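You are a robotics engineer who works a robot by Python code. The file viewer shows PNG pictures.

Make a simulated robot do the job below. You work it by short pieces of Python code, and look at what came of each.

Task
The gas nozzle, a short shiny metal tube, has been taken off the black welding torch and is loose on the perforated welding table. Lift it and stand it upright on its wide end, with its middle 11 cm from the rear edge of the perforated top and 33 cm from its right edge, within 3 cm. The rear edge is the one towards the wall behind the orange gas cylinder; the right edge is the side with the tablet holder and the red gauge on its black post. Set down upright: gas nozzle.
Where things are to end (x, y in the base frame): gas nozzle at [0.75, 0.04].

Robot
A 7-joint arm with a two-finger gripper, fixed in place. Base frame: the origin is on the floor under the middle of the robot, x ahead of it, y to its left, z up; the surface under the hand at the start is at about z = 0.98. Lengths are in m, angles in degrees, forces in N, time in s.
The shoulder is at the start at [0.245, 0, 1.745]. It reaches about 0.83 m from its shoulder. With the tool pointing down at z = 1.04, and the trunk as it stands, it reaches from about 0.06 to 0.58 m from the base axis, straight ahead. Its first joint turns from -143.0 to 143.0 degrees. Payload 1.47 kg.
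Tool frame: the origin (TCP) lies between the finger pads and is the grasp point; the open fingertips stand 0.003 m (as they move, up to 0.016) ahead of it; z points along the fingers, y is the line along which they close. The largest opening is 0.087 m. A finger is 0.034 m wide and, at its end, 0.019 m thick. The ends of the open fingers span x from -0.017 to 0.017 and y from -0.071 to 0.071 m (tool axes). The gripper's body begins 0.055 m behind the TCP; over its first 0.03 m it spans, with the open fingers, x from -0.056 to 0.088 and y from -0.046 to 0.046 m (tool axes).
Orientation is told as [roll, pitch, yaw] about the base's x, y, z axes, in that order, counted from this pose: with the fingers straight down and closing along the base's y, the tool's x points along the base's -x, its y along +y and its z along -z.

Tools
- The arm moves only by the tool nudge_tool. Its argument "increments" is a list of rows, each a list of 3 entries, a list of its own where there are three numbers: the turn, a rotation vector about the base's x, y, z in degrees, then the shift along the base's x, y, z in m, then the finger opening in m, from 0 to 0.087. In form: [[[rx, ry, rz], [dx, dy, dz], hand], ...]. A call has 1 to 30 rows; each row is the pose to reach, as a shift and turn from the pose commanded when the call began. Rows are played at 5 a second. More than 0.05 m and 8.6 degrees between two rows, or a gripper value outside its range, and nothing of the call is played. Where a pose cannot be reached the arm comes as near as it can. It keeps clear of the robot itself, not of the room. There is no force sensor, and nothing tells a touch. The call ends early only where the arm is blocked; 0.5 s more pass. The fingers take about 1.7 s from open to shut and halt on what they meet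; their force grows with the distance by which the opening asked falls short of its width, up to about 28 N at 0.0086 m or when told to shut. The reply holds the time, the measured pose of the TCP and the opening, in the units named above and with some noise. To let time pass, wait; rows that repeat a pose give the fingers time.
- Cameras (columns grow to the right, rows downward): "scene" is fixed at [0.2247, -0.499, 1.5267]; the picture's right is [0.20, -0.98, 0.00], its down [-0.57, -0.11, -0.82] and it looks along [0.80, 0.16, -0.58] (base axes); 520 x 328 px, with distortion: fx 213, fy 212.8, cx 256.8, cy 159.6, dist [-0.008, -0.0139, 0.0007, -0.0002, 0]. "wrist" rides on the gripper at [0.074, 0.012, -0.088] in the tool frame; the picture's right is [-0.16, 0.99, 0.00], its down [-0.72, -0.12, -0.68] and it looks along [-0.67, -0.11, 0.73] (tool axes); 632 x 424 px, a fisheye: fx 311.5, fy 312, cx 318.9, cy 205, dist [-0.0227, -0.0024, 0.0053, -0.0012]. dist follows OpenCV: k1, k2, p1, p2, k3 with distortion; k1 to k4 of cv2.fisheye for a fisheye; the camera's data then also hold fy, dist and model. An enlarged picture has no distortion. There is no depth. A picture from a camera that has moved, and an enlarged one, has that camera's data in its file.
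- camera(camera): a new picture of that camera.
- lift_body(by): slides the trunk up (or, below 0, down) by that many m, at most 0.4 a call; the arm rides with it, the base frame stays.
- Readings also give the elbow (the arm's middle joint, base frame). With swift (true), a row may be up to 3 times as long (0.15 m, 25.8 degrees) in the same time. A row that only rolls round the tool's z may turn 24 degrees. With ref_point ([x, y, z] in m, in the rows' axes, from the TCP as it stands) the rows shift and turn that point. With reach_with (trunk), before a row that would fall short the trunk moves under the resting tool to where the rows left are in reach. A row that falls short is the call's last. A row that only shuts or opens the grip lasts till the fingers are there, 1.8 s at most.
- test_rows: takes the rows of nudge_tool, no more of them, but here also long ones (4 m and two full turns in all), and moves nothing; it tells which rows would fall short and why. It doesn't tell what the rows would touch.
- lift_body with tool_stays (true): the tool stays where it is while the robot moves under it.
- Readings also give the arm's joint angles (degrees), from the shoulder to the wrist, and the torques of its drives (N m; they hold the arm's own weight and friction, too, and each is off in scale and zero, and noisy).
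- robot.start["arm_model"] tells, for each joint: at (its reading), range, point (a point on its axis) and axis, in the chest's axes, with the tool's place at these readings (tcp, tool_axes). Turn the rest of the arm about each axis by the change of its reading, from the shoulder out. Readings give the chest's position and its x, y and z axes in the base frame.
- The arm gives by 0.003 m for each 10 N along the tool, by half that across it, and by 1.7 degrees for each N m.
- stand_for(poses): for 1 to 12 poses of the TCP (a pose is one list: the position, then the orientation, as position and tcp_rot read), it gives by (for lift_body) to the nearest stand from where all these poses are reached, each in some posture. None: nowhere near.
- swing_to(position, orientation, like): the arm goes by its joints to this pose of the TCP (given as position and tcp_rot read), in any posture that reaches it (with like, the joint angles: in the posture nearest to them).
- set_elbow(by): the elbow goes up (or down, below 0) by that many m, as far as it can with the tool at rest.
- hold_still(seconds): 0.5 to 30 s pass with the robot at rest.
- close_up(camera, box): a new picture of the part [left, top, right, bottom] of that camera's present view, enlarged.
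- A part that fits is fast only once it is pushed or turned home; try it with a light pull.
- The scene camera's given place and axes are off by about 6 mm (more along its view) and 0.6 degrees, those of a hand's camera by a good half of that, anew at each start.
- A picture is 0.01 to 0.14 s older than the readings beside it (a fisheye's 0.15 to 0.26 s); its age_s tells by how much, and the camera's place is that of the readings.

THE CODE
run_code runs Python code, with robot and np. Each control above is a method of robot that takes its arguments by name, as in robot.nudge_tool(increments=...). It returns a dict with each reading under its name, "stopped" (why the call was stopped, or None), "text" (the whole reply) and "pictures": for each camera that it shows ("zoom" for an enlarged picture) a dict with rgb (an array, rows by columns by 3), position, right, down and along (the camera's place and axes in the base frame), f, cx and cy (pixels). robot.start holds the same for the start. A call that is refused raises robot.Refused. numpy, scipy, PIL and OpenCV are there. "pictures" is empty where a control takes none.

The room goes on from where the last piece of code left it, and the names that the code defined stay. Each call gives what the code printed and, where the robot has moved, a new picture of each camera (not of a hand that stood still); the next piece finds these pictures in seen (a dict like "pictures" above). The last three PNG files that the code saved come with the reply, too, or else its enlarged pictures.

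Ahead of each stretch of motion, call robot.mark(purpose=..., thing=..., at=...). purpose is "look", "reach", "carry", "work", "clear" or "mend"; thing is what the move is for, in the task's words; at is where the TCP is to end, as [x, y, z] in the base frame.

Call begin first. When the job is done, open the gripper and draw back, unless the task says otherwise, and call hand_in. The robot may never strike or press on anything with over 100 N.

Request:
begin()

```text
The code runs in /workdir/runs/start0.
t: 0.0
position: [0.4126, 0.0744, 1.1902]
tcp_rot: [0.0, 0.0, 0.1]
finger_gap: 0.0868
joint angles: [-30.2, -6.1, -18.3, 35.9, -38.8, -38.5, -2.0]
joint torques: [0.05, 3.58, -0.22, 2.56, -0.03, -0.03, 0.02]
elbow: [0.2518, 0.0793, 1.3768]
trunk travel left (down, up): [-1.035, 0.205]
chest position: [0.0001, 0.0005, 1.6608]
chest axes: [[1.0, 0.0004, 0.0], [-0.0004, 1.0, 0.0], [0.0, 0.0, 1.0]]
at 0 s; pictures: scene, wrist
```

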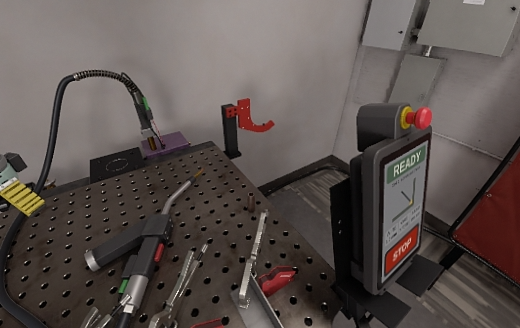

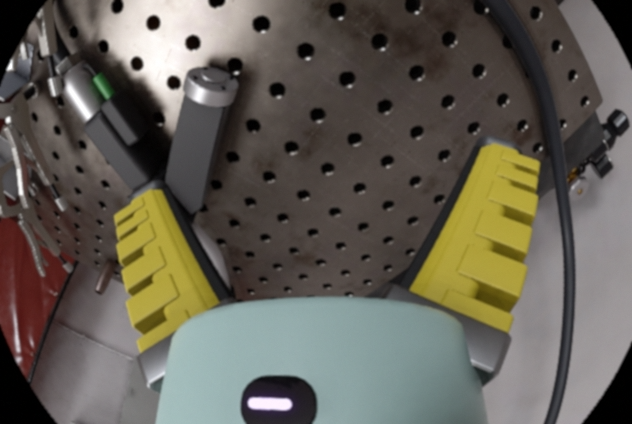

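```python
print(robot.start.keys())
print(robot.start['arm_model'])
for k,v in robot.start['pictures'].items():
    print(k,{a:b for a,b in v.items() if a!='rgb'})
from PIL import Image
r=robot.close_up(camera='scene',box=[200,160,300,240])
Image.fromarray(r['pictures']['zoom']['rgb']).save('a.png')
print({a:b for a,b in r['pictures']['zoom'].items() if a!='rgb'})
r=robot.close_up(camera='scene',box=[0,100,360,328])
Image.fromarray(r['pictures']['zoom']['rgb']).save('b.png')
r=robot.close_up(camera='wrist',box=[50,220,170,320])
Image.fromarray(r['pictures']['zoom']['rgb']).save('c.png')
```

```text
dict_keys(['stopped', 'text', 't', 'position', 'tcp_rot', 'finger_gap', 'joint angles', 'joint torques', 'elbow', 'trunk travel left (down, up)', 'chest position', 'chest axes', 'pictures', 'arm_model'])
{'at': [-30.19, -6.1, -18.31, 35.92, -38.81, -38.45, -1.98], 'range': [[-141.0, 141.0], [-24.0, 37.0], [-36.0, 36.0], [-17.0, 37.0], [-164.0, 164.0], [-39.0, 39.0], [-172.0, 172.0]], 'point': [[0.245, 0.0, 0.085], [0.2321, -0.0075, -0.0926], [0.1999, -0.0092, -0.1796], [0.2516, 0.0798, -0.2813], [0.2941, 0.0784, -0.2612], [0.4125, 0.0744, -0.288], [0.4125, 0.0744, -0.348]], 'axis': [[0.0, 0.0, -1.0], [1.5087, -2.5931, 0.0], [-1.6414, -0.955, 0.6276], [0.9676, -3.1517, -2.265], [0.9032, -0.0304, 0.4282], [-0.1012, -2.9983, 0.0003], [-0.0002, -0.0001, -1.0]], 'slides': [False, False, False, False, False, False, False], 'tcp': [0.4125, 0.0744, -0.4704], 'tool_axes': [[-1.0, -0.0009, 0.0002], [-0.0009, 1.0, -0.0001], [-0.0002, -0.0001, -1.0]]}
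scene {'position': array([ 0.2247, -0.499 ,  1.5267]), 'right': array([ 0.1989, -0.98  ,  0.    ]), 'down': array([-0.5654, -0.1148, -0.8168]), 'along': array([ 0.8005,  0.1625, -0.5769]), 'f': 213.0, 'cx': 256.8, 'cy': 159.6, 'fy': 212.8, 'dist': array([-0.008 , -0.0139,  0.0007, -0.0002,  0.    ]), 'model': 'radial', 'age_s': 0.017}
wrist {'position': array([0.3375, 0.0877, 1.2772]), 'right': array([ 1.564e-01,  9.877e-01, -1.000e-04]), 'down': array([ 0.7234, -0.1144,  0.6809]), 'along': array([ 0.6725, -0.1065, -0.7324]), 'f': 311.5, 'cx': 318.9, 'cy': 205.0, 'fy': 312.0, 'dist': array([-0.0227, -0.0024,  0.0053, -0.0012]), 'model': 'fisheye', 'age_s': 0.173}
{'position': array([ 0.2247, -0.499 ,  1.5267]), 'right': array([ 0.1989, -0.98  ,  0.    ]), 'down': array([-0.5654, -0.1148, -0.8168]), 'along': array([ 0.8005,  0.1625, -0.5769]), 'f': 869.2, 'cx': 287.7, 'cy': -1.7, 'age_s': 0.017}
at 0 s; pictures: a.png, b.png, c.png
```

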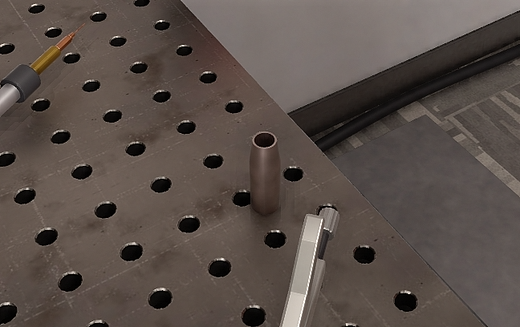

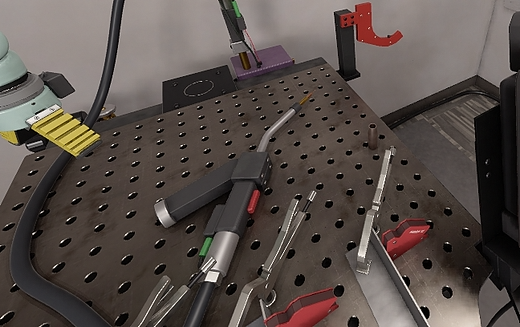

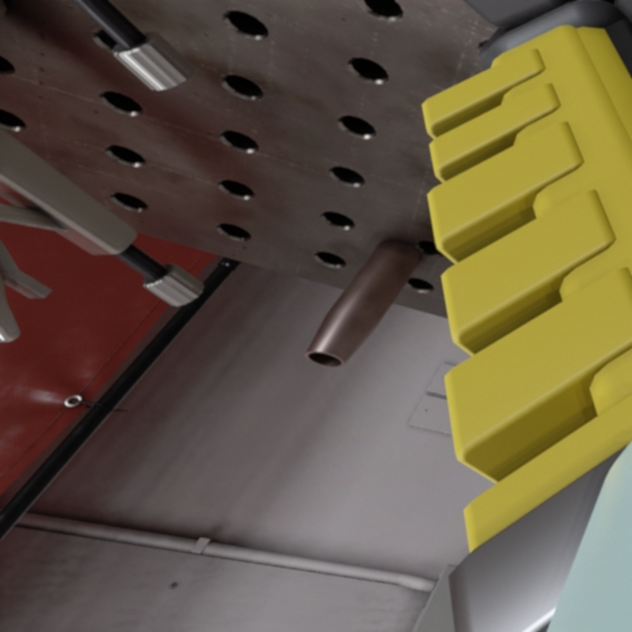

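```python
import cv2
from PIL import Image
def ray(p,u,v):
    if 'model' in p and p.get('model')=='fisheye':
        K=np.array([[p['f'],0,p['cx']],[0,p['fy'],p['cy']],[0,0,1]])
        x,y=cv2.fisheye.undistortPoints(np.array([[[u,v]]],float),K,np.array(p['dist']))[0,0]
    elif p.get('model')=='radial':
        K=np.array([[p['f'],0,p['cx']],[0,p['fy'],p['cy']],[0,0,1]])
        x,y=cv2.undistortPoints(np.array([[[u,v]]],float),K,np.array(p['dist']))[0,0]
    else:
        x,y=(u-p['cx'])/p['f'],(v-p['cy'])/p['f']
    d=x*np.array(p['right'])+y*np.array(p['down'])+np.array(p['along'])
    return np.array(p['position']),d/np.linalg.norm(d)
def onz(p,u,v,z=0.98):
    o,d=ray(p,u,v); return o+d*(z-o[2])/d[2]
def tri(rs):
    A=np.zeros((3,3));b=np.zeros(3)
    for o,d in rs:
        M=np.eye(3)-np.outer(d,d);A+=M;b+=M@o
    x=np.linalg.solve(A,b)
    return x,[np.linalg.norm(np.cross(x-o,d)) for o,d in rs]
def proj(p,X):
    X=np.array(X,float)-p['position']; c=np.array([X@p['right'],X@p['down'],X@p['along']])
    if p.get('model')=='fisheye':
        r=np.hypot(c[0],c[1]);th=np.arctan2(r,c[2]);k=p['dist']
        td=th*(1+k[0]*th**2+k[1]*th**4+k[2]*th**6+k[3]*th**8)
        return np.array([p['cx']+p['f']*td*c[0]/r,p['cy']+p['fy']*td*c[1]/r])
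    if p.get('model')=='radial':
        K=np.array([[p['f'],0,p['cx']],[0,p['fy'],p['cy']],[0,0,1]])
        return cv2.projectPoints(c[None],np.zeros(3),np.zeros(3),K,np.array(p['dist']))[0][0,0]
    return np.array([p['cx']+p['f']*c[0]/c[2],p['cy']+p['f']*c[1]/c[2]])
def cu(cam,box,name=None):
    z=robot.close_up(camera=cam,box=box)['pictures']['zoom']
    if name: Image.fromarray(z['rgb']).save(name)
    return z
za=cu('scene',[200,160,300,240])
zc=cu('wrist',[50,220,170,320])
top,e=tri([ray(za,264.5,140),ray(zc,325,357)]);print('top',top,e)
bot,e=tri([ray(za,265,206),ray(zc,403,250)]);print('bot',bot,e)
S=robot.start['pictures']['scene']
print(onz(za,265,206))
z1=cu('scene',[225,180,280,220],'a.png')
z2=cu('scene',[120,110,260,200],'b.png')
z3=cu('scene',[0,130,140,230],'c.png')
```

```text
top [ 0.6954313  -0.38518827  1.05327478] [np.float64(0.0014449358931249465), np.float64(0.0014449358931248601)]
bot [ 0.69543456 -0.38452852  0.98032949] [np.float64(0.0027185381209653358), np.float64(0.0027185381209651215)]
[ 0.69218008 -0.3852374   0.98      ]
at 0 s; pictures: a.png, b.png, c.png
```

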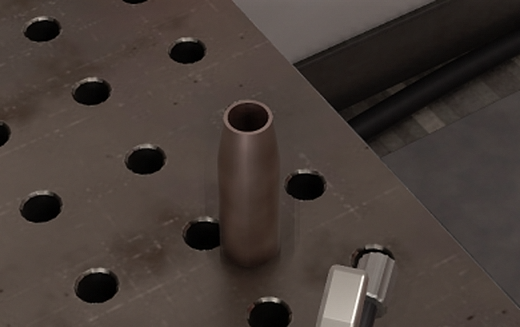

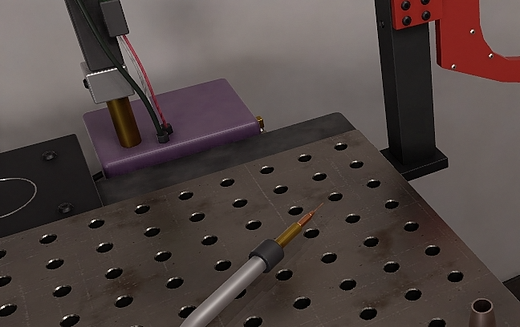

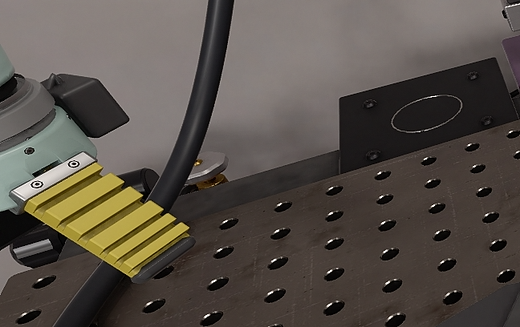

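```python
def ortho(pics,x0,x1,y0,y1,res,z=0.98):
    xs=np.arange(x1,x0,-res);ys=np.arange(y1,y0,-res)
    X,Y=np.meshgrid(xs,ys,indexing='ij');P=np.stack([X,Y,np.full_like(X,z)],-1)
    out=np.zeros(X.shape+(3,),np.uint8)
    for p in pics:
        Q=P-p['position'];c=np.stack([Q@p['right'],Q@p['down'],Q@p['along']],-1)
        if p.get('model')=='fisheye':
            r=np.hypot(c[...,0],c[...,1]);th=np.arctan2(r,c[...,2]);k=p['dist']
            td=th*(1+k[0]*th**2+k[1]*th**4+k[2]*th**6+k[3]*th**8)
            u=p['cx']+p['f']*td*c[...,0]/r;v=p['cy']+p['fy']*td*c[...,1]/r
        else:
            u=p['cx']+p['f']*c[...,0]/c[...,2];v=p['cy']+p['f']*c[...,1]/c[...,2]
        h,w=p['rgb'].shape[:2]
        m=(u>=0)&(u<w-1)&(v>=0)&(v<h-1)&(c[...,2]>0)
        im=cv2.remap(np.ascontiguousarray(p['rgb']),u.astype(np.float32),v.astype(np.float32),cv2.INTER_LINEAR)
        out[m]=im[m]
    out=np.clip(out.astype(float)*1.5,0,255).astype(np.uint8)
    def px(x,y): return (int(round((y1-y)/res)),int(round((x1-x)/res)))
    for x in np.arange(np.ceil(x0*10)/10,x1,0.1):
        cv2.line(out,px(x,y1),px(x,y1-0.015),(0,255,255),1);cv2.putText(out,'%.1f'%x,px(x,y1-0.015),0,0.4,(0,255,255))
    for y in np.arange(np.ceil(y0*10)/10,y1,0.1):
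        cv2.line(out,px(x1,y),px(x1-0.015,y),(0,255,255),1);cv2.putText(out,'%.1f'%y,px(x1-0.03,y),0,0.4,(0,255,255))
    cv2.circle(out,px(0.75,0.04),int(0.03/res),(0,255,0),1)
    return out
tiles=[]
for l in range(0,400,90):
    for t in range(110,300,60):
        tiles.append(cu('scene',[l,t,l+110,min(t+70,328)]))
o=ortho(tiles,0.1,1.15,-0.65,0.6,0.00125)
Image.fromarray(o).save('a.png')
o=ortho([robot.start['pictures']['wrist']],0.1,1.15,-0.65,0.6,0.00125)
Image.fromarray(o).save('b.png')
```

```text
at 0 s; pictures: a.png, b.png
```

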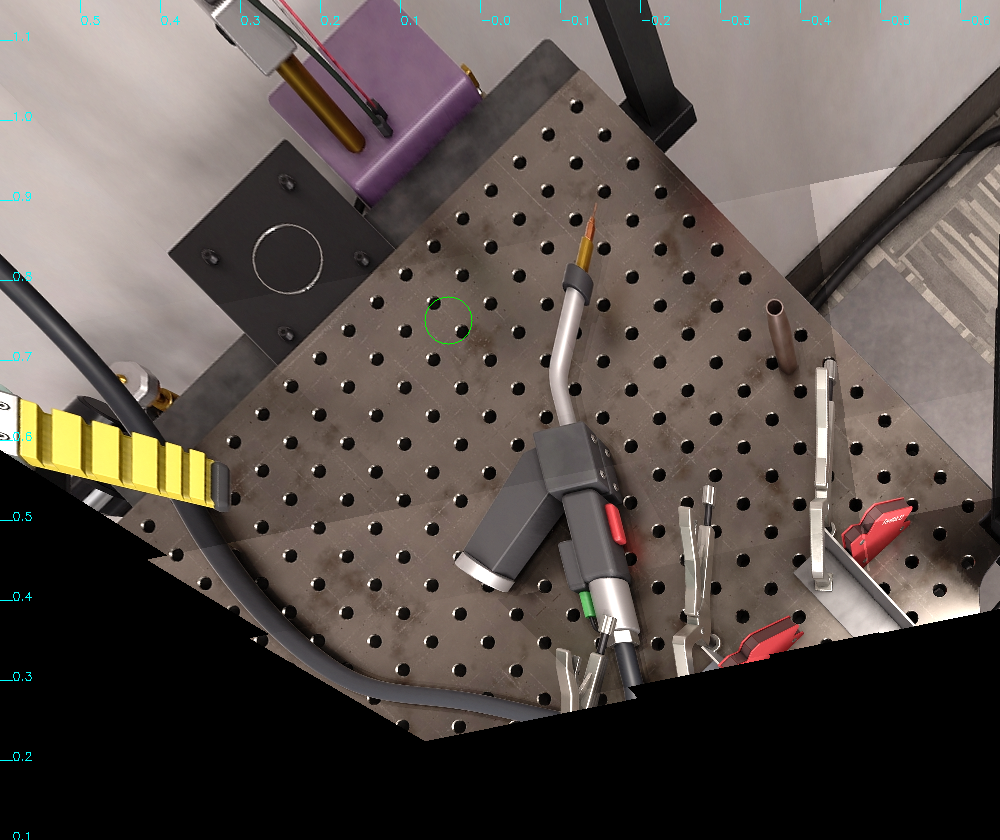

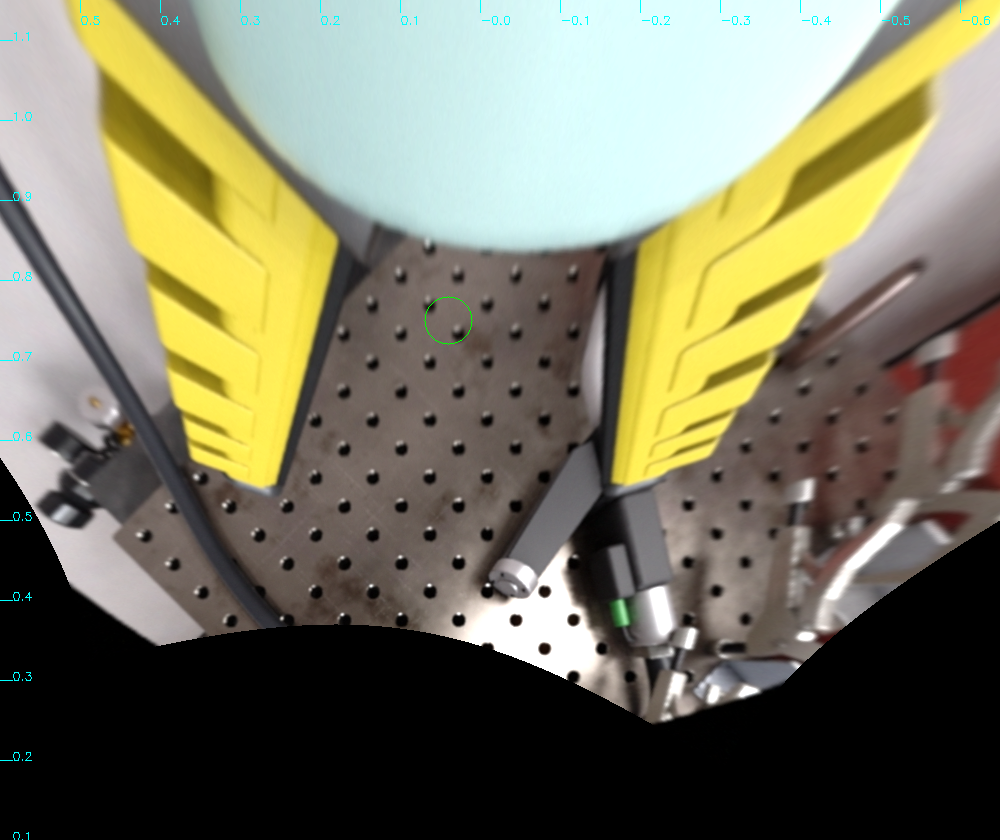

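```python
print('screw',tri([ray(za,328,218),ray(zc,174,286)]))
print('handle end',tri([ray(za,313,218),ray(zc,125,240)]))
z1=cu('scene',[220,195,310,328],'a.png')
z2=cu('wrist',[0,130,130,310],'b.png')
z3=cu('scene',[300,80,480,328],'c.png')
for yaw in [0,-20,-40,-60,20,40,-90]:
    try:
        r=robot.stand_for(poses=[[0.695,-0.385,1.025,0,0,yaw],[0.695,-0.385,1.15,0,0,yaw],[0.75,0.04,1.025,0,0,yaw],[0.75,0.04,1.15,0,0,yaw]])
        print(yaw,r['text'])
    except Exception as e: print(yaw,e)
```

```text
screw (array([ 0.64215897, -0.44387683,  1.03635706]), [np.float64(5.176088201005238e-05), np.float64(5.176088200997216e-05)])
handle end (array([ 0.61583151, -0.43657533,  1.04251057]), [np.float64(0.01447283996165883), np.float64(0.014472839961658721)])
0 by: None
-20 by: None
-40 by: None
-60 by: None
20 by: None
40 by: None
-90 by: None
at 0 s; pictures: scene, wrist, a.png, b.png, c.png
```

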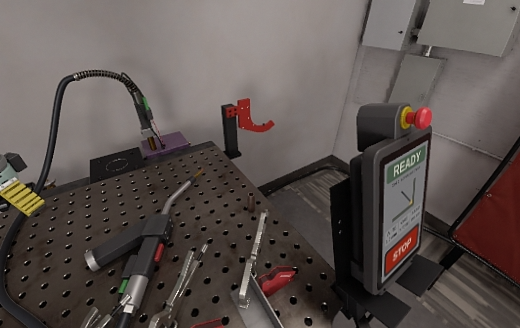

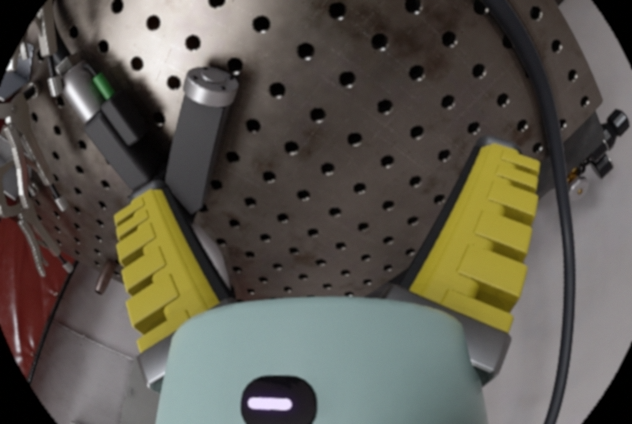

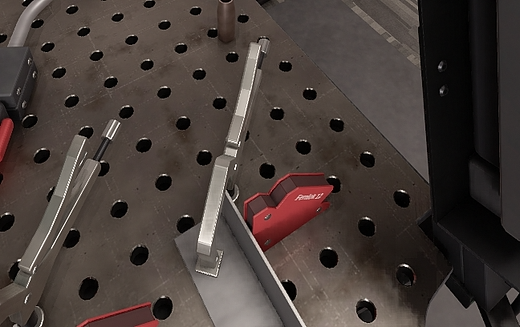

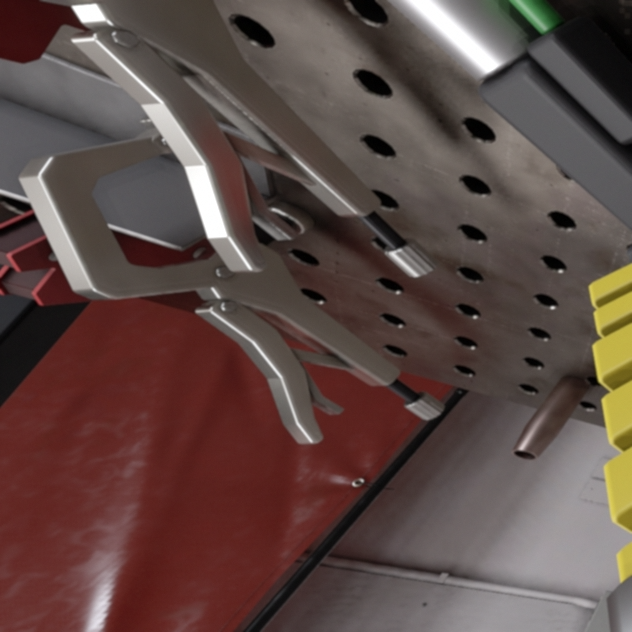

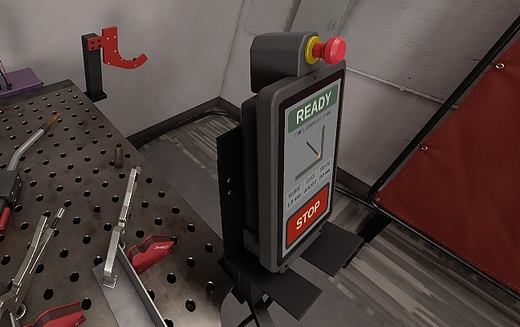

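```python
print('handle end',tri([ray(za,313,218),ray(z2,310,440)]))
print('screw',tri([ray(za,328,218),ray(z2,428,408)]))
print('hinge',tri([ray(z1,230,152),ray(z2,212,310)]))
print('corner',tri([ray(z1,204,245),ray(z2,30,175)]))
import time
for name,pos,yaws in [('pick',[0.695,-0.385,1.025],[-40,-20,0]),('place',[0.75,0.04,1.025],[5])]:
  for yaw in yaws:
    for pitch in [-15,-30,-45,-60,-75,-90]:
        t=time.time()
        r=robot.stand_for(poses=[pos+[0,pitch,yaw]])
        print(name,yaw,pitch,r['text'],round(time.time()-t,1))
```

```text
handle end (array([ 0.59676375, -0.44010256,  1.0896567 ]), [np.float64(0.0015081590479579978), np.float64(0.0015081590479580158)])
screw (array([ 0.64394771, -0.44360431,  1.03570644]), [np.float64(0.0010011235994011243), np.float64(0.0010011235994008974)])
hinge (array([ 0.49770714, -0.4346531 ,  1.05302684]), [np.float64(0.005809144310701396), np.float64(0.005809144310701268)])
corner (array([ 0.41011846, -0.43057393,  1.04603271]), [np.float64(0.00011044747576420827), np.float64(0.00011044747576416494)])
pick -40 -15 by: None 0.0
pick -40 -30 by: -0.5 0.1
pick -40 -45 by: -0.4 0.0
pick -40 -60 by: -0.4 0.0
pick -40 -75 by: -0.4 0.0
pick -40 -90 by: -0.4 0.0
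pick -20 -15 by: None 0.0
pick -20 -30 by: -0.5 0.0
pick -20 -45 by: -0.4 0.0
pick -20 -60 by: -0.4 0.0
pick -20 -75 by: -0.4 0.0
pick -20 -90 by: -0.5 0.0
pick 0 -15 by: None 0.0
pick 0 -30 by: None 0.0
pick 0 -45 by: -0.5 0.0
pick 0 -60 by: -0.5 0.0
pick 0 -75 by: -0.5 0.0
pick 0 -90 by: -0.5 0.1
place 5 -15 by: -0.3 0.0
place 5 -30 by: -0.3 0.0
place 5 -45 by: -0.3 0.0
place 5 -60 by: -0.3 0.0
place 5 -75 by: -0.3 0.0
place 5 -90 by: -0.4 0.0
at 0 s; pictures: scene, wrist
```

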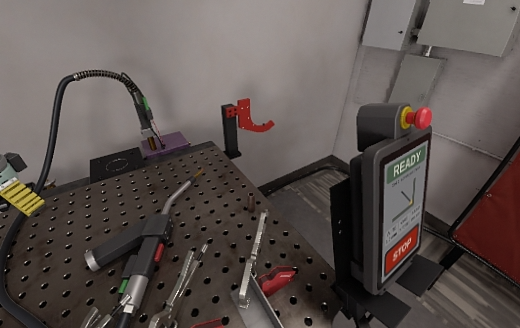

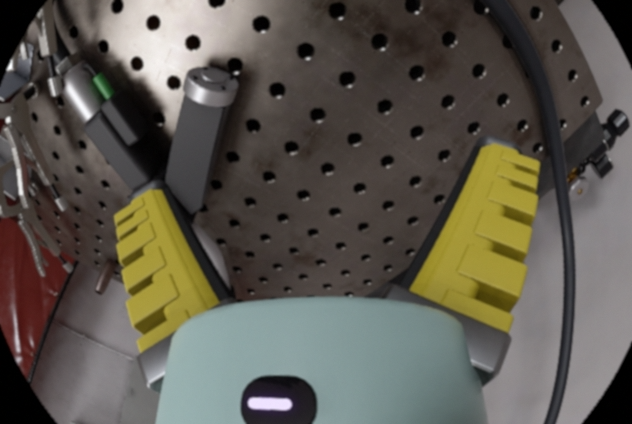

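```python
from scipy.spatial.transform import Rotation as Rot
from scipy.optimize import least_squares
am=robot.start['arm_model']
q0=np.array(am['at']);rng=np.array(am['range'])
P=np.array(am['point']);A=np.array(am['axis']);N=np.round(np.linalg.norm(A,axis=1)).astype(int);A=A/np.linalg.norm(A,axis=1)[:,None]
print(N)
# unroll to zero pose assuming the point is the last anchor of a chain with spacing L
L=0.047
def R_(a,deg): return Rot.from_rotvec(np.array(a)*np.radians(deg)).as_matrix()
R=np.eye(3);ax0=[];cur=P[0].copy();lens=[]
for i in range(7):
    a=R.T@A[i];ax0.append(np.round(a))
    Rs=[R@R_(np.round(a),q0[i]*(k+1)) for k in range(N[i])]
    first=P[i]-sum((r@np.array([0,0,-L]) for r in Rs[:-1]),np.zeros(3))
    print(i,np.round(a,3),np.round(R.T@(first-cur),4))
    lens.append(R.T@(first-cur))
    cur=P[i];R=Rs[-1]
tl=R.T@(np.array(am['tcp'])-cur);Rt=R.T@np.array(am['tool_axes']).T
print(tl,Rt.round(3))
zs=cu('scene',[90,230,230,328],'a.png')
zw=cu('wrist',[0,0,200,200],'b.png')
```

```text
[1 3 2 4 1 3 1]
0 [ 0.  0. -1.] [0. 0. 0.]
1 [ 0. -1.  0.] [ 0.      0.     -0.0849]
2 [-1. -0. -0.] [ 0.0001 -0.     -0.047 ]
3 [ 0. -1.  0.] [-0.0001  0.     -0.047 ]
4 [ 0.  0. -1.] [-0.     0.    -0.047]
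5 [-0. -1. -0.] [ 0.0001  0.     -0.0481]
6 [-0.  0. -1.] [ 0.    0.   -0.06]
[ 2.06334652e-05  1.46198702e-05 -1.22399997e-01] [[-1. -0. -0.]
 [-0.  1.  0.]
 [ 0.  0. -1.]]
at 0 s; pictures: a.png, b.png
```

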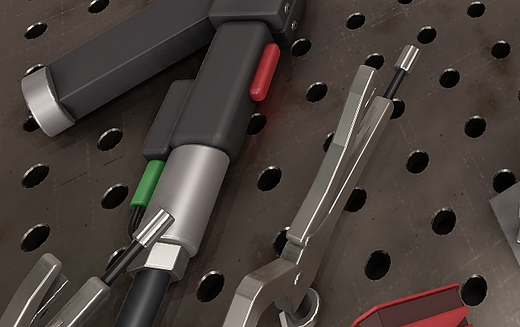

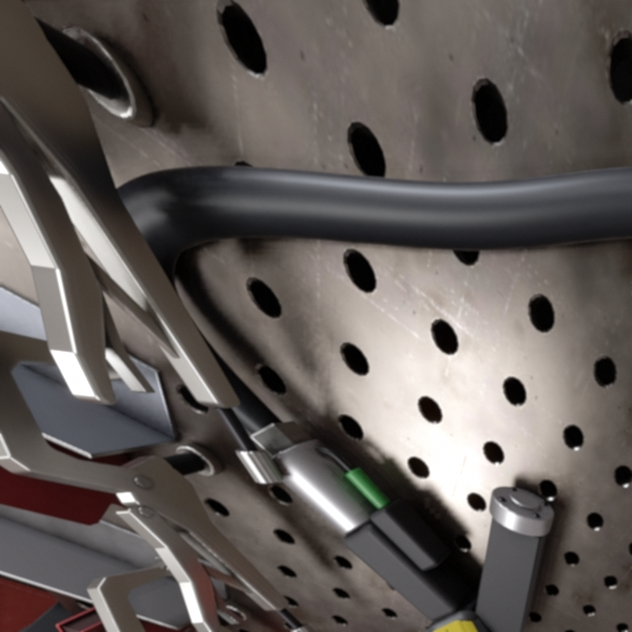

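```python
print('c2 screw',tri([ray(zs,408,57),ray(z2,411,261)]))
print('c2 handle',tri([ray(zs,368,70),ray(z2,240,268)]))
print('c2 hinge',tri([ray(zs,297,240),ray(z2,90,40)]))
print('c3 screw',tri([ray(zs,155,228),ray(zw,260,467)]))
print('c3 handle',tri([ray(zs,52,260),ray(zw,88,398)]))
print('green',tri([ray(zs,147,183),ray(zw,367,487)]))
print('cap',tri([ray(zs,42,102),ray(zw,522,508)]))
OFF=[0,0.0849,0.047,0.047,0.047,0.0481,0.06]
AX=np.array([[0,0,-1],[0,-1,0],[-1,0,0],[0,-1,0],[0,0,-1],[0,-1,0],[0,0,-1]],float)
T0=np.diag([-1.,1,-1])
CH0=1.6608
def fk(q,ch=CH0):
    p=np.array([0.245,0.0005,ch+0.085]);R=np.eye(3);pts=[]
    for i in range(7):
        Ri=R_(AX[i],q[i])
        for k in range(N[i]):
            p=p+R@np.array([0,0,-(OFF[i] if k==0 else L)]);pts.append(p);R=R@Ri
    p=p+R@np.array([0,0,-0.1224])
    return p,R,np.array(pts)
print(fk(q0)[0],Rot.from_matrix(fk(q0)[1]).as_euler('xyz',degrees=True))
def E(rpy): return Rot.from_euler('xyz',rpy,degrees=True).as_matrix()
def ik(pos,R,ch,qs,w=1e-5):
    def f(q):
        p,Rr,_=fk(q,ch)
        return np.r_[p-pos,0.2*Rot.from_matrix(Rr@R.T).as_rotvec(),w*(q-qs)*N]
    s=least_squares(f,np.clip(qs,rng[:,0]+.01,rng[:,1]-.01),bounds=(rng[:,0],rng[:,1]),max_nfev=60)
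    return s.x,np.linalg.norm(s.fun[:6])
NZ=np.array([0.695,-0.385,1.025])
for pitch in [-25,-30,-35,-40,-45,-50]:
    for by in [-0.3,-0.34,-0.38,-0.42,-0.46,-0.5]:
        q,e=ik(NZ,E([0,pitch,-38]),CH0+by,np.array([40,20,0,5,0,-10,0.]))
        if e<0.001:
            print(pitch,by,q.round(1),round(e,4),'min z',fk(q,CH0+by)[2][:,2].min().round(3))
        else: print(pitch,by,'short',round(e,3))
```

```text
c2 screw (array([ 0.4999324 , -0.30800603,  1.03657559]), [np.float64(0.0005864176419700214), np.float64(0.0005864176419699365)])
c2 handle (array([ 0.45491422, -0.3055862 ,  1.09026661]), [np.float64(0.0005799468855061307), np.float64(0.0005799468855061225)])
c2 hinge (array([ 0.36033067, -0.29673149,  1.05457881]), [np.float64(0.000872666849652589), np.float64(0.0008726668496526629)])
c3 screw (array([ 0.35275094, -0.19362589,  1.03404456]), [np.float64(0.0022340248153282353), np.float64(0.0022340248153282912)])
c3 handle (array([ 0.31161484, -0.18259343,  1.08981888]), [np.float64(0.003264798844070891), np.float64(0.003264798844070777)])
green (array([ 0.38268196, -0.1511558 ,  1.00689276]), [np.float64(0.003653473048792587), np.float64(0.003653473048792762)])
cap (array([ 0.41892126, -0.02795413,  1.00783537]), [np.float64(0.0031953921668363516), np.float64(0.0031953921668364574)])
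[0.41243102 0.07487551 1.19027899] [-0.0068436   0.00965858  0.04041976]
-25 -0.3 short 0.005
-25 -0.34 [ 41.4  27.8  -0.2   2.5   1.3 -22.8  -3.2] 0.0 min z 1.136
-25 -0.38 [ 41.7  27.7  -0.4   5.4   1.2 -26.6  -2.9] 0.0 min z 1.136
-25 -0.42 [ 41.8  29.1  -0.5   5.9   1.2 -28.7  -2.7] 0.0 min z 1.136
-25 -0.46 [ 41.7  31.5  -0.4   4.8   1.3 -29.6  -2.7] 0.0 min z 1.136
-25 -0.5 [ 41.   36.1   0.1  -0.    1.3 -27.7  -3. ] 0.0008 min z 1.109
-30 -0.3 [ 41.9  23.5  -0.4   6.    1.4 -21.4  -3.4] 0.0 min z 1.131
-30 -0.34 [ 41.8  23.3  -0.4   8.9   1.3 -25.2  -3.1] 0.0 min z 1.131
-30 -0.38 [ 41.9  24.1  -0.5  10.4   1.3 -28.1  -2.9] 0.0 min z 1.131
-30 -0.42 [ 42.   25.6  -0.6  11.    1.2 -30.2  -2.7] 0.0 min z 1.131
-30 -0.46 [ 42.2  27.5  -0.7  10.6   1.3 -31.7  -2.4] 0.0 min z 1.114
-30 -0.5 [ 42.4  30.1  -0.8   9.3   1.4 -32.5  -2.2] 0.0 min z 1.097
-35 -0.3 [ 41.9  20.5  -0.4   9.7   1.7 -21.8  -3.5] 0.0 min z 1.125
-35 -0.34 [ 41.8  20.8  -0.3  12.1   1.7 -25.2  -3.2] 0.0 min z 1.125
-35 -0.38 [ 41.7  21.7  -0.3  13.4   1.7 -28.   -3. ] 0.0 min z 1.125
-35 -0.42 [ 41.8  23.2  -0.3  14.1   1.7 -30.3  -2.7] 0.0 min z 1.11
-35 -0.46 [ 42.   25.   -0.5  14.    1.6 -32.   -2.5] 0.0 min z 1.091
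-35 -0.5 [ 42.4  27.3  -0.7  13.2   1.5 -33.3  -2.3] 0.0 min z 1.072
-40 -0.3 [ 41.9  18.4  -0.3  12.    2.1 -21.1  -3.8] 0.0 min z 1.119
-40 -0.34 [ 41.7  18.8  -0.1  14.2   2.2 -24.4  -3.4] 0.0 min z 1.119
-40 -0.38 [ 41.6  19.7  -0.1  15.6   2.2 -27.3  -3. ] 0.0 min z 1.116
-40 -0.42 [ 41.7  21.1  -0.1  16.4   2.1 -29.6  -2.8] 0.0 min z 1.091
-40 -0.46 [ 41.8  22.9  -0.2  16.5   2.  -31.6  -2.5] 0.0 min z 1.07
-40 -0.5 [ 42.1  25.1  -0.4  16.    1.9 -33.1  -2.3] 0.0 min z 1.052
-45 -0.3 [ 41.9  16.7  -0.2  13.5   2.7 -19.8  -4.1] 0.0 min z 1.112
-45 -0.34 [ 41.6  17.1  -0.   15.8   2.7 -23.1  -3.5] 0.0 min z 1.112
-45 -0.38 [ 41.6  18.    0.1  17.3   2.7 -26.   -3.1] 0.0 min z 1.099
-45 -0.42 [ 41.6  19.4   0.1  18.1   2.7 -28.6  -2.8] 0.0 min z 1.074
-45 -0.46 [ 41.7  21.1   0.   18.5   2.6 -30.7  -2.5] 0.0 min z 1.052
-45 -0.5 [ 41.9  23.1  -0.2  18.2   2.4 -32.5  -2.3] 0.0 min z 1.034
-50 -0.3 [ 41.7  15.2  -0.   14.5   3.5 -18.   -4.5] 0.0 min z 1.104
-50 -0.34 [ 41.6  15.6   0.1  16.8   3.3 -21.4  -3.7] 0.0 min z 1.104
-50 -0.38 [ 41.5  16.5   0.2  18.5   3.2 -24.4  -3.2] 0.0 min z 1.084
-50 -0.42 [ 41.5  17.7   0.2  19.5   3.2 -27.1  -2.8] 0.0 min z 1.06
-50 -0.46 [ 41.6  19.4   0.2  20.    3.2 -29.4  -2.5] 0.0 min z 1.036
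-50 -0.5 [ 41.7  21.4   0.1  19.9   3.  -31.3  -2.2] 0.0 min z 1.017
at 0 s; pictures: none, as the robot has not moved
```

```python
p0=np.array([0.4125,0.0745,1.1903]);R0=E([0,0,0.05])
def row(pos,R,gap,pc,Rc):
    return [Rot.from_matrix(R@Rc.T).as_rotvec(degrees=True).tolist(),(np.array(pos)-pc).tolist(),float(gap)]
for pitch in [-25,-30,-35,-40]:
  for by in [0.24,0.28,0.32,0.36]:
    r=robot.test_rows(increments=[row(NZ+[0,0,by],E([0,pitch,-38]),0.05,p0,R0)])
    q,e=ik(NZ,E([0,pitch,-38]),CH0-by,np.array([40,20,0,5,0,-10,0.]))
    print(pitch,by,round(e,4),r['text'])
```

```text
-25 0.24 0.0186 would fall short: row 1 (row 1: the arm can't take that pose from this posture; short by 0.031 m and 3.0 degrees; the last pose is in reach with the trunk moved by -0.1 m; with reach_with the robot looks for a place from which the rows are in reach)
-25 0.28 0.0086 would fall short: row 1 (row 1: the arm can't take that pose from this posture; short by 0.014 m and 1.0 degrees; the last pose is in reach with the trunk moved by -0.05 m; with reach_with the robot looks for a place from which the rows are in reach)
-25 0.32 0.0015 every row is in reach
-25 0.36 0.0 every row is in reach
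-30 0.24 0.009 would fall short: row 1 (row 1: the arm can't take that pose from this posture; short by 0.014 m and 1.0 degrees; the last pose is in reach with the trunk moved by -0.05 m; with reach_with the robot looks for a place from which the rows are in reach)
-30 0.28 0.0 every row is in reach
-30 0.32 0.0 every row is in reach
-30 0.36 0.0 every row is in reach
-35 0.24 0.0001 every row is in reach
-35 0.28 0.0 every row is in reach
-35 0.32 0.0 every row is in reach
-35 0.36 0.0 every row is in reach
-40 0.24 0.0 every row is in reach
-40 0.28 0.0 every row is in reach
-40 0.32 0.0 every row is in reach
-40 0.36 0.0 every row is in reach
at 0 s; pictures: scene, wrist
```

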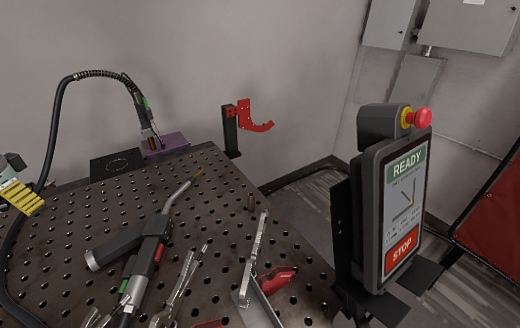

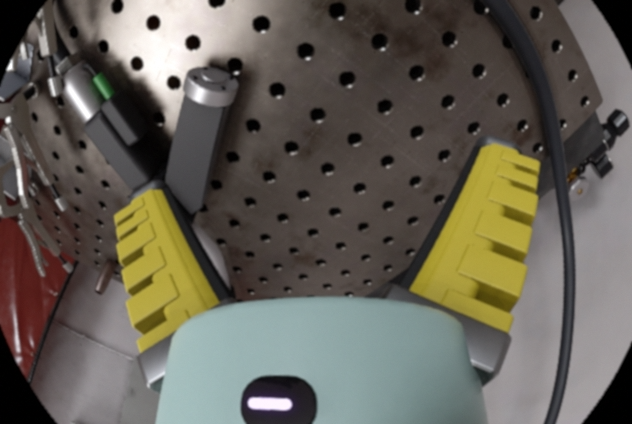

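```python
from scipy.spatial.transform import Slerp
RG=E([0,-30,-38]);az=RG@np.array([0,0,-1.])
def smooth(n): 
    t=np.arange(1,n+1)/n;return 3*t**2-2*t**3
def path(pa,Ra,pb,Rb,ga,gb,n):
    sl=Slerp([0,1],Rot.from_matrix([Ra,Rb]))
    return [(pa+(pb-pa)*s,sl(min(s,1)).as_matrix(),ga+(gb-ga)*s) for s in smooth(n)]
for W in [NZ-0.2*az,np.array([0.635,-0.338,1.2]),np.array([0.645,-0.346,1.21]),np.array([0.655,-0.354,1.22])]:
    print('W',W.round(3))
    pl=path(p0,R0,W,RG,0.087,0.05,18)
    q=q0.copy();me=0
    for p,R,g in pl:
        q,e=ik(p,R,CH0,q);me=max(me,e)
    print(' at W',q.round(1),round(me,4))
    for by in np.linspace(0.03,0.31,8):
        q,e=ik(W,RG,CH0-by,q)
        if by>0.2:print('  ',round(by,2),q.round(1),round(e,4))
    print(robot.test_rows(increments=[row(p,R,g,p0,R0) for p,R,g in pl]+[row(W+[0,0,b],RG,0.05,p0,R0) for b in np.linspace(0.04,0.31,8)])['text'])
```

```text
W [ 0.616 -0.323  1.198]
 at W [ 53.3  10.7  -8.   15.1  -9.4 -21.3  -8.3] 0.0
   0.23 [ 53.4  15.5 -17.4  25.2 -28.9 -39.  -16.6] 0.0
   0.27 [ 62.8  17.5 -27.8  23.4 -43.5 -39.  -19.1] 0.0
   0.31 [ 75.2  19.8 -36.   20.3 -47.2 -39.  -13.9] 0.0012
every row is in reach
W [ 0.635 -0.338  1.2  ]
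 at W [ 51.6  13.7  -6.5  11.5  -7.  -19.3  -5.5] 0.0
   0.23 [ 51.6  17.3 -11.9  22.9 -16.7 -38.   -9.5] 0.0
   0.27 [ 59.1  19.4 -19.8  21.8 -27.  -39.  -11.2] 0.0
   0.31 [ 71.5  22.1 -28.6  19.  -31.3 -39.   -7.2] 0.0
every row is in reach
W [ 0.645 -0.346  1.21 ]
 at W [ 50.8  15.2  -6.   10.2  -6.1 -19.   -4.5] 0.0
   0.23 [ 52.4  18.8 -11.6  21.3 -14.6 -37.4  -7.5] 0.0
   0.27 [ 56.1  21.  -15.   20.7 -17.9 -39.   -7.2] 0.0
   0.31 [ 68.2  23.9 -23.7  18.  -22.  -39.   -3.5] 0.0
every row is in reach
W [ 0.655 -0.354  1.22 ]
 at W [ 49.7  16.8  -5.2   8.5  -4.8 -18.4  -3.6] 0.0
   0.23 [ 52.9  20.4 -11.   19.5 -12.1 -36.7  -5.4] 0.0
   0.27 [ 53.6  22.6 -11.3  19.2 -11.1 -38.5  -4.3] 0.0
   0.31 [ 61.3  25.4 -16.8  17.3 -12.7 -39.   -1.5] 0.0
every row is in reach
at 0 s; pictures: scene, wrist
```

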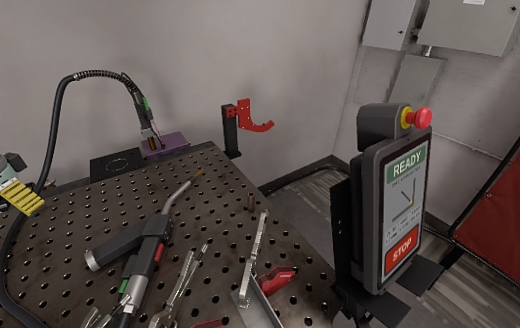

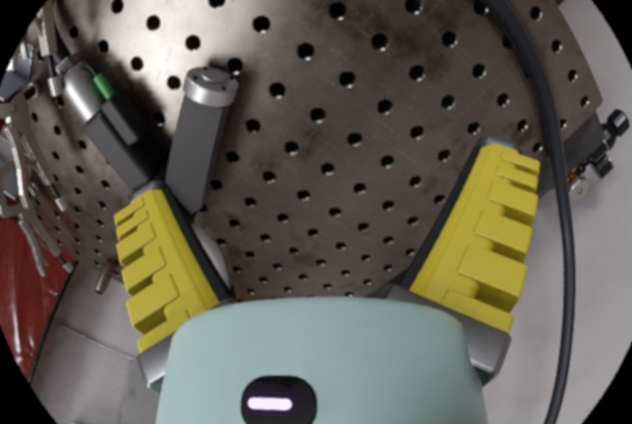

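```python
W=np.array([0.652,-0.351,1.23])
pl=path(p0,R0,W,RG,0.087,0.05,17)
rows=[row(p,R,g,p0,R0) for p,R,g in pl]
print(robot.test_rows(increments=rows)['text'])
robot.mark(purpose='reach',thing='gas nozzle',at=NZ.tolist())
r=robot.nudge_tool(increments=rows);print(r['text'])
```

```text
every row is in reach
t: 4.0
position: [0.6511, -0.352, 1.2295]
tcp_rot: [0.1, -29.7, -38.2]
finger_gap: 0.0516
joint angles: [71.2, 17.1, -18.8, 6.4, -22.9, -17.9, 0.6]
joint torques: [0.01, 10.52, -3.41, 3.45, -0.04, 0.51, 0.02]
elbow: [0.4426, -0.1885, 1.4469]
joints allow a turn about the tool's z of: [170.0, -190.0]
trunk travel left (down, up): [-1.035, 0.205]
chest position: [-0.0009, -0.0001, 1.6582]
chest axes: [[1.0, 0.0, 0.0], [0.0, 1.0, 0.0], [0.0, 0.0, 1.0]]
at 4 s; pictures: scene, wrist
```

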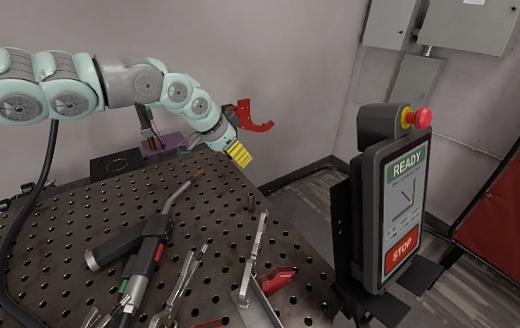

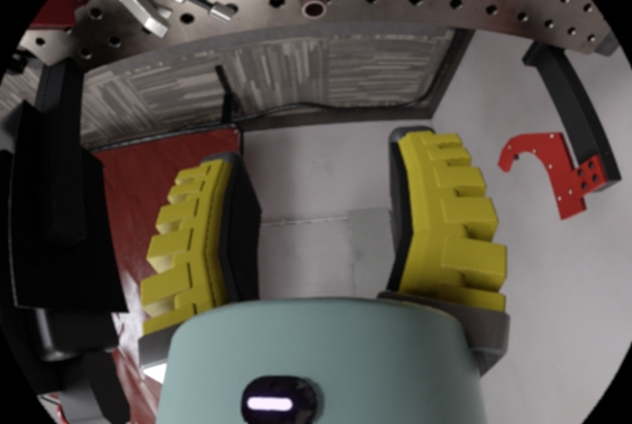

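```python
wW=seen['wrist']
zW=cu('wrist',[270,0,360,60])
r=robot.lift_body(by=-0.19,tool_stays=True);print(r['text'])
q=np.array(r['joint angles']);print(fk(q,r['chest position'][2])[0],fk(q,r['chest position'][2])[2].round(3))
if r['stopped'] is None and abs(r['position'][2]-1.23)<0.01:
    r=robot.lift_body(by=-0.11);print(r['text'])
Image.fromarray(zW['rgb']).save('a.png')
```

```text
t: 7.4
position: [0.6516, -0.3513, 1.2301]
tcp_rot: [0.1, -29.8, -38.3]
finger_gap: 0.0516
joint angles: [69.3, 18.8, -24.9, 16.8, -28.4, -33.1, -7.0]
joint torques: [0.2, 10.53, -2.87, 3.45, 0.09, 0.59, 0.01]
elbow: [0.4623, -0.1771, 1.3466]
trunk travel left (down, up): [-0.845, 0.395]
chest position: [-0.0003, -0.0007, 1.4717]
chest axes: [[1.0, 0.0, 0.0], [0.0, 1.0, 0.0], [0.0, 0.0, 1.0]]
[ 0.6527444  -0.35091054  1.23146783] [[ 0.245  0.     1.557]
 [ 0.245  0.     1.472]
 [ 0.25  -0.014  1.427]
 [ 0.26  -0.04   1.39 ]
 [ 0.274 -0.077  1.364]
 [ 0.305 -0.103  1.34 ]
 [ 0.348 -0.114  1.324]
 [ 0.391 -0.132  1.319]
 [ 0.432 -0.154  1.327]
 [ 0.466 -0.18   1.346]
 [ 0.491 -0.207  1.376]
 [ 0.516 -0.234  1.406]
 [ 0.55  -0.267  1.411]
 [ 0.581 -0.295  1.389]
 [ 0.604 -0.313  1.337]]
t: 9.4
position: [0.6524, -0.3509, 1.1203]
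tcp_rot: [0.1, -29.8, -38.3]
finger_gap: 0.0516
joint angles: [69.9, 18.7, -25.3, 16.7, -28.9, -33.0, -7.0]
joint torques: [0.07, 10.22, -3.03, 3.43, 0.09, 0.55, 0.02]
elbow: [0.4685, -0.1786, 1.2373]
trunk travel left (down, up): [-0.735, 0.505]
chest position: [-0.0008, 0.0003, 1.3619]
chest axes: [[1.0, 0.0, -0.0001], [0.0, 1.0, 0.0], [0.0001, 0.0, 1.0]]
at 9 s; pictures: scene, wrist, a.png
```

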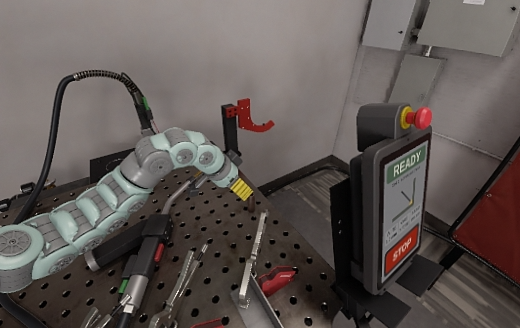

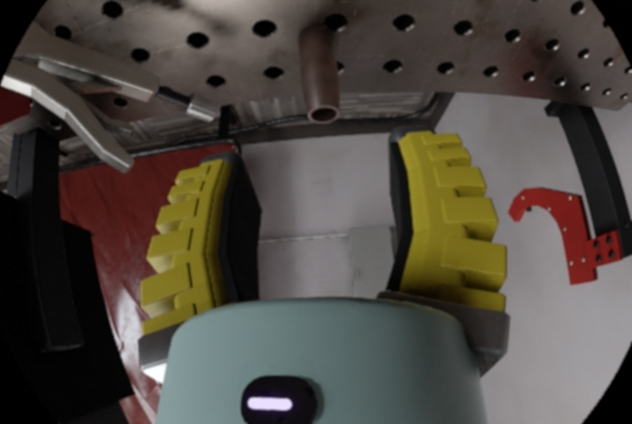

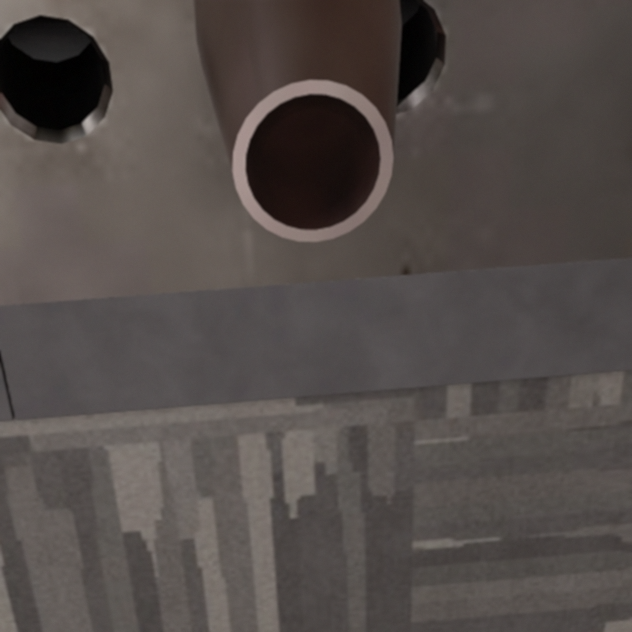

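```python
zP=cu('wrist',[255,10,385,140],'a.png')
zS=cu('scene',[190,150,300,230],'b.png')
zF=cu('wrist',[130,60,520,330],'c.png')
print({a:b for a,b in zP.items() if a!='rgb'})
```

```text
{'position': array([ 0.5742, -0.2761,  1.1588]), 'right': array([0.716 , 0.6935, 0.0799]), 'down': array([ 0.1559, -0.2704,  0.9501]), 'along': array([ 0.6804, -0.6678, -0.3018]), 'f': 1184.7, 'cx': 310.8, 'cy': 882.7, 'age_s': 0.19}
at 9 s; pictures: a.png, b.png, c.png
```

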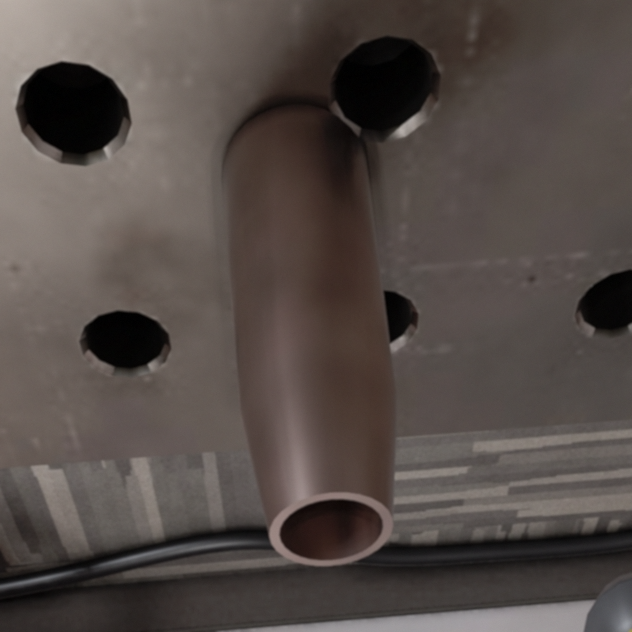

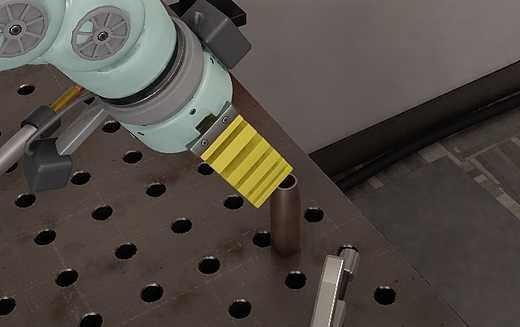

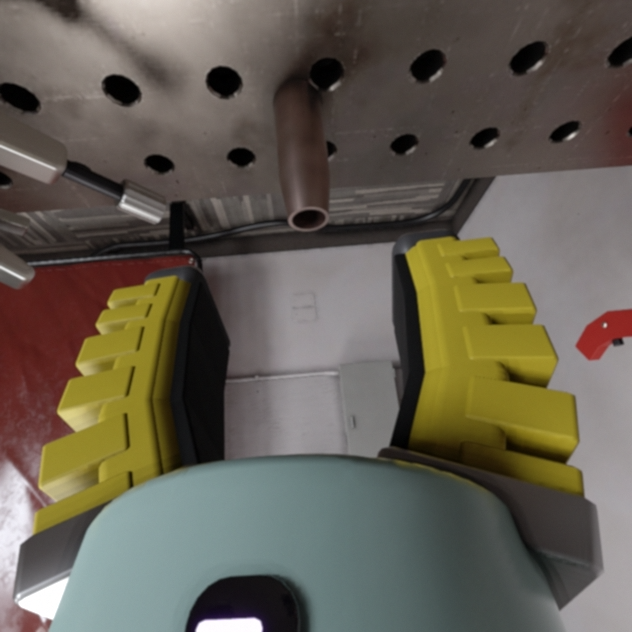

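```python
print('top W+P',tri([ray(zW,313,160),ray(zP,331,529)]))
print('top all',tri([ray(zW,313,160),ray(zP,331,529),ray(za,264.5,140),ray(zc,325,357)]))
print('top P z',onz(zP,331,529,1.053),onz(zW,313,160,1.053))
print('foot',onz(zP,296,165,0.98),onz(zP,224,170,0.98),onz(zP,368,160,0.98),onz(zP,298,103,0.98))
print('taper',onz(zP,241,400,1.03),onz(zP,395,395,1.03))
print('screw',tri([ray(za,330,210),ray(zF,162,212)]))
pc=np.array(r['position']);Rc=E(r['tcp_rot']);TR=Rc@T0
def totool(X): return TR.T@(np.array(X)-pc)
for nm,(u,v) in {'Ltip near':(196,272),'Rtip near':(396,250),'L knee near':(172,400),'R knee near':(424,372),'L base':(182,465),'R base':(408,447)}.items():
    o,d=ray(zF,u,v);o=totool(o);d=TR.T@d
    print(nm,(o+d*(0.017-o[0])/d[0]).round(4))
print(proj(zF,pc))
```

```text
top W+P (array([ 0.69429644, -0.38085724,  1.05123129]), [np.float64(0.0016245690689706547), np.float64(0.0016245690689708232)])
top all (array([ 0.69526747, -0.3830508 ,  1.05172859]), [np.float64(0.0033166683920161505), np.float64(0.001776993969743627), np.float64(0.00221396297163953), np.float64(0.0031902114989750237)])
top P z [ 0.69122438 -0.38029684  1.053     ] [ 0.69442575 -0.37881353  1.053     ]
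foot [ 0.69165472 -0.38045444  0.98      ] [ 0.68282626 -0.38915727  0.98      ] [ 0.7005002  -0.37173484  0.98      ] [ 0.68403914 -0.37192584  0.98      ]
taper [ 0.68091622 -0.38723426  1.03      ] [ 0.69922639 -0.3711563   1.03      ]
screw (array([ 0.65053981, -0.44360598,  1.03292841]), [np.float64(0.0016393762858248383), np.float64(0.0016393762858246898)])
Ltip near [ 0.017  -0.0292  0.0074]
Rtip near [0.017  0.027  0.0047]
L knee near [ 0.017  -0.0246 -0.039 ]
R knee near [ 0.017   0.0246 -0.0384]
L base [ 0.017  -0.0192 -0.0534]
R base [ 0.017   0.0186 -0.0536]
[305.52986029 320.99225441]
at 9 s; pictures: none, as the robot has not moved
```

```python
G=np.array([0.693,-0.382,1.026])-0.006*az
pcmd=np.array([0.6524,-0.351,1.1203])
rows=[row(p,R,g,pcmd,RG) for p,R,g in path(pcmd,RG,G,RG,0.05,0.05,7)]
print(robot.test_rows(increments=rows)['text'])
robot.mark(purpose='reach',thing='gas nozzle',at=G.tolist())
r=robot.nudge_tool(increments=rows);print(G,r['text'])
zF=cu('wrist',[180,60,470,310],'a.png')
zS=cu('scene',[200,165,290,230],'b.png')
```

```text
every row is in reach
[ 0.69063597 -0.38015302  1.03119615] t: 11.4
position: [0.6907, -0.3811, 1.0303]
tcp_rot: [0.1, -29.9, -38.3]
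finger_gap: 0.0516
joint angles: [64.8, 25.2, -15.9, 2.7, -10.0, -19.5, 5.2]
joint torques: [-0.13, 12.03, -1.49, 4.78, 0.02, 0.55, -0.02]
elbow: [0.4765, -0.2272, 1.2369]
joints allow a turn about the tool's z of: [180.0, -180.0]
trunk travel left (down, up): [-0.735, 0.505]
chest position: [-0.0008, 0.0003, 1.3618]
chest axes: [[1.0, 0.0, 0.0], [0.0, 1.0, 0.0001], [0.0, -0.0001, 1.0]]
at 11 s; pictures: scene, wrist, a.png, b.png
```

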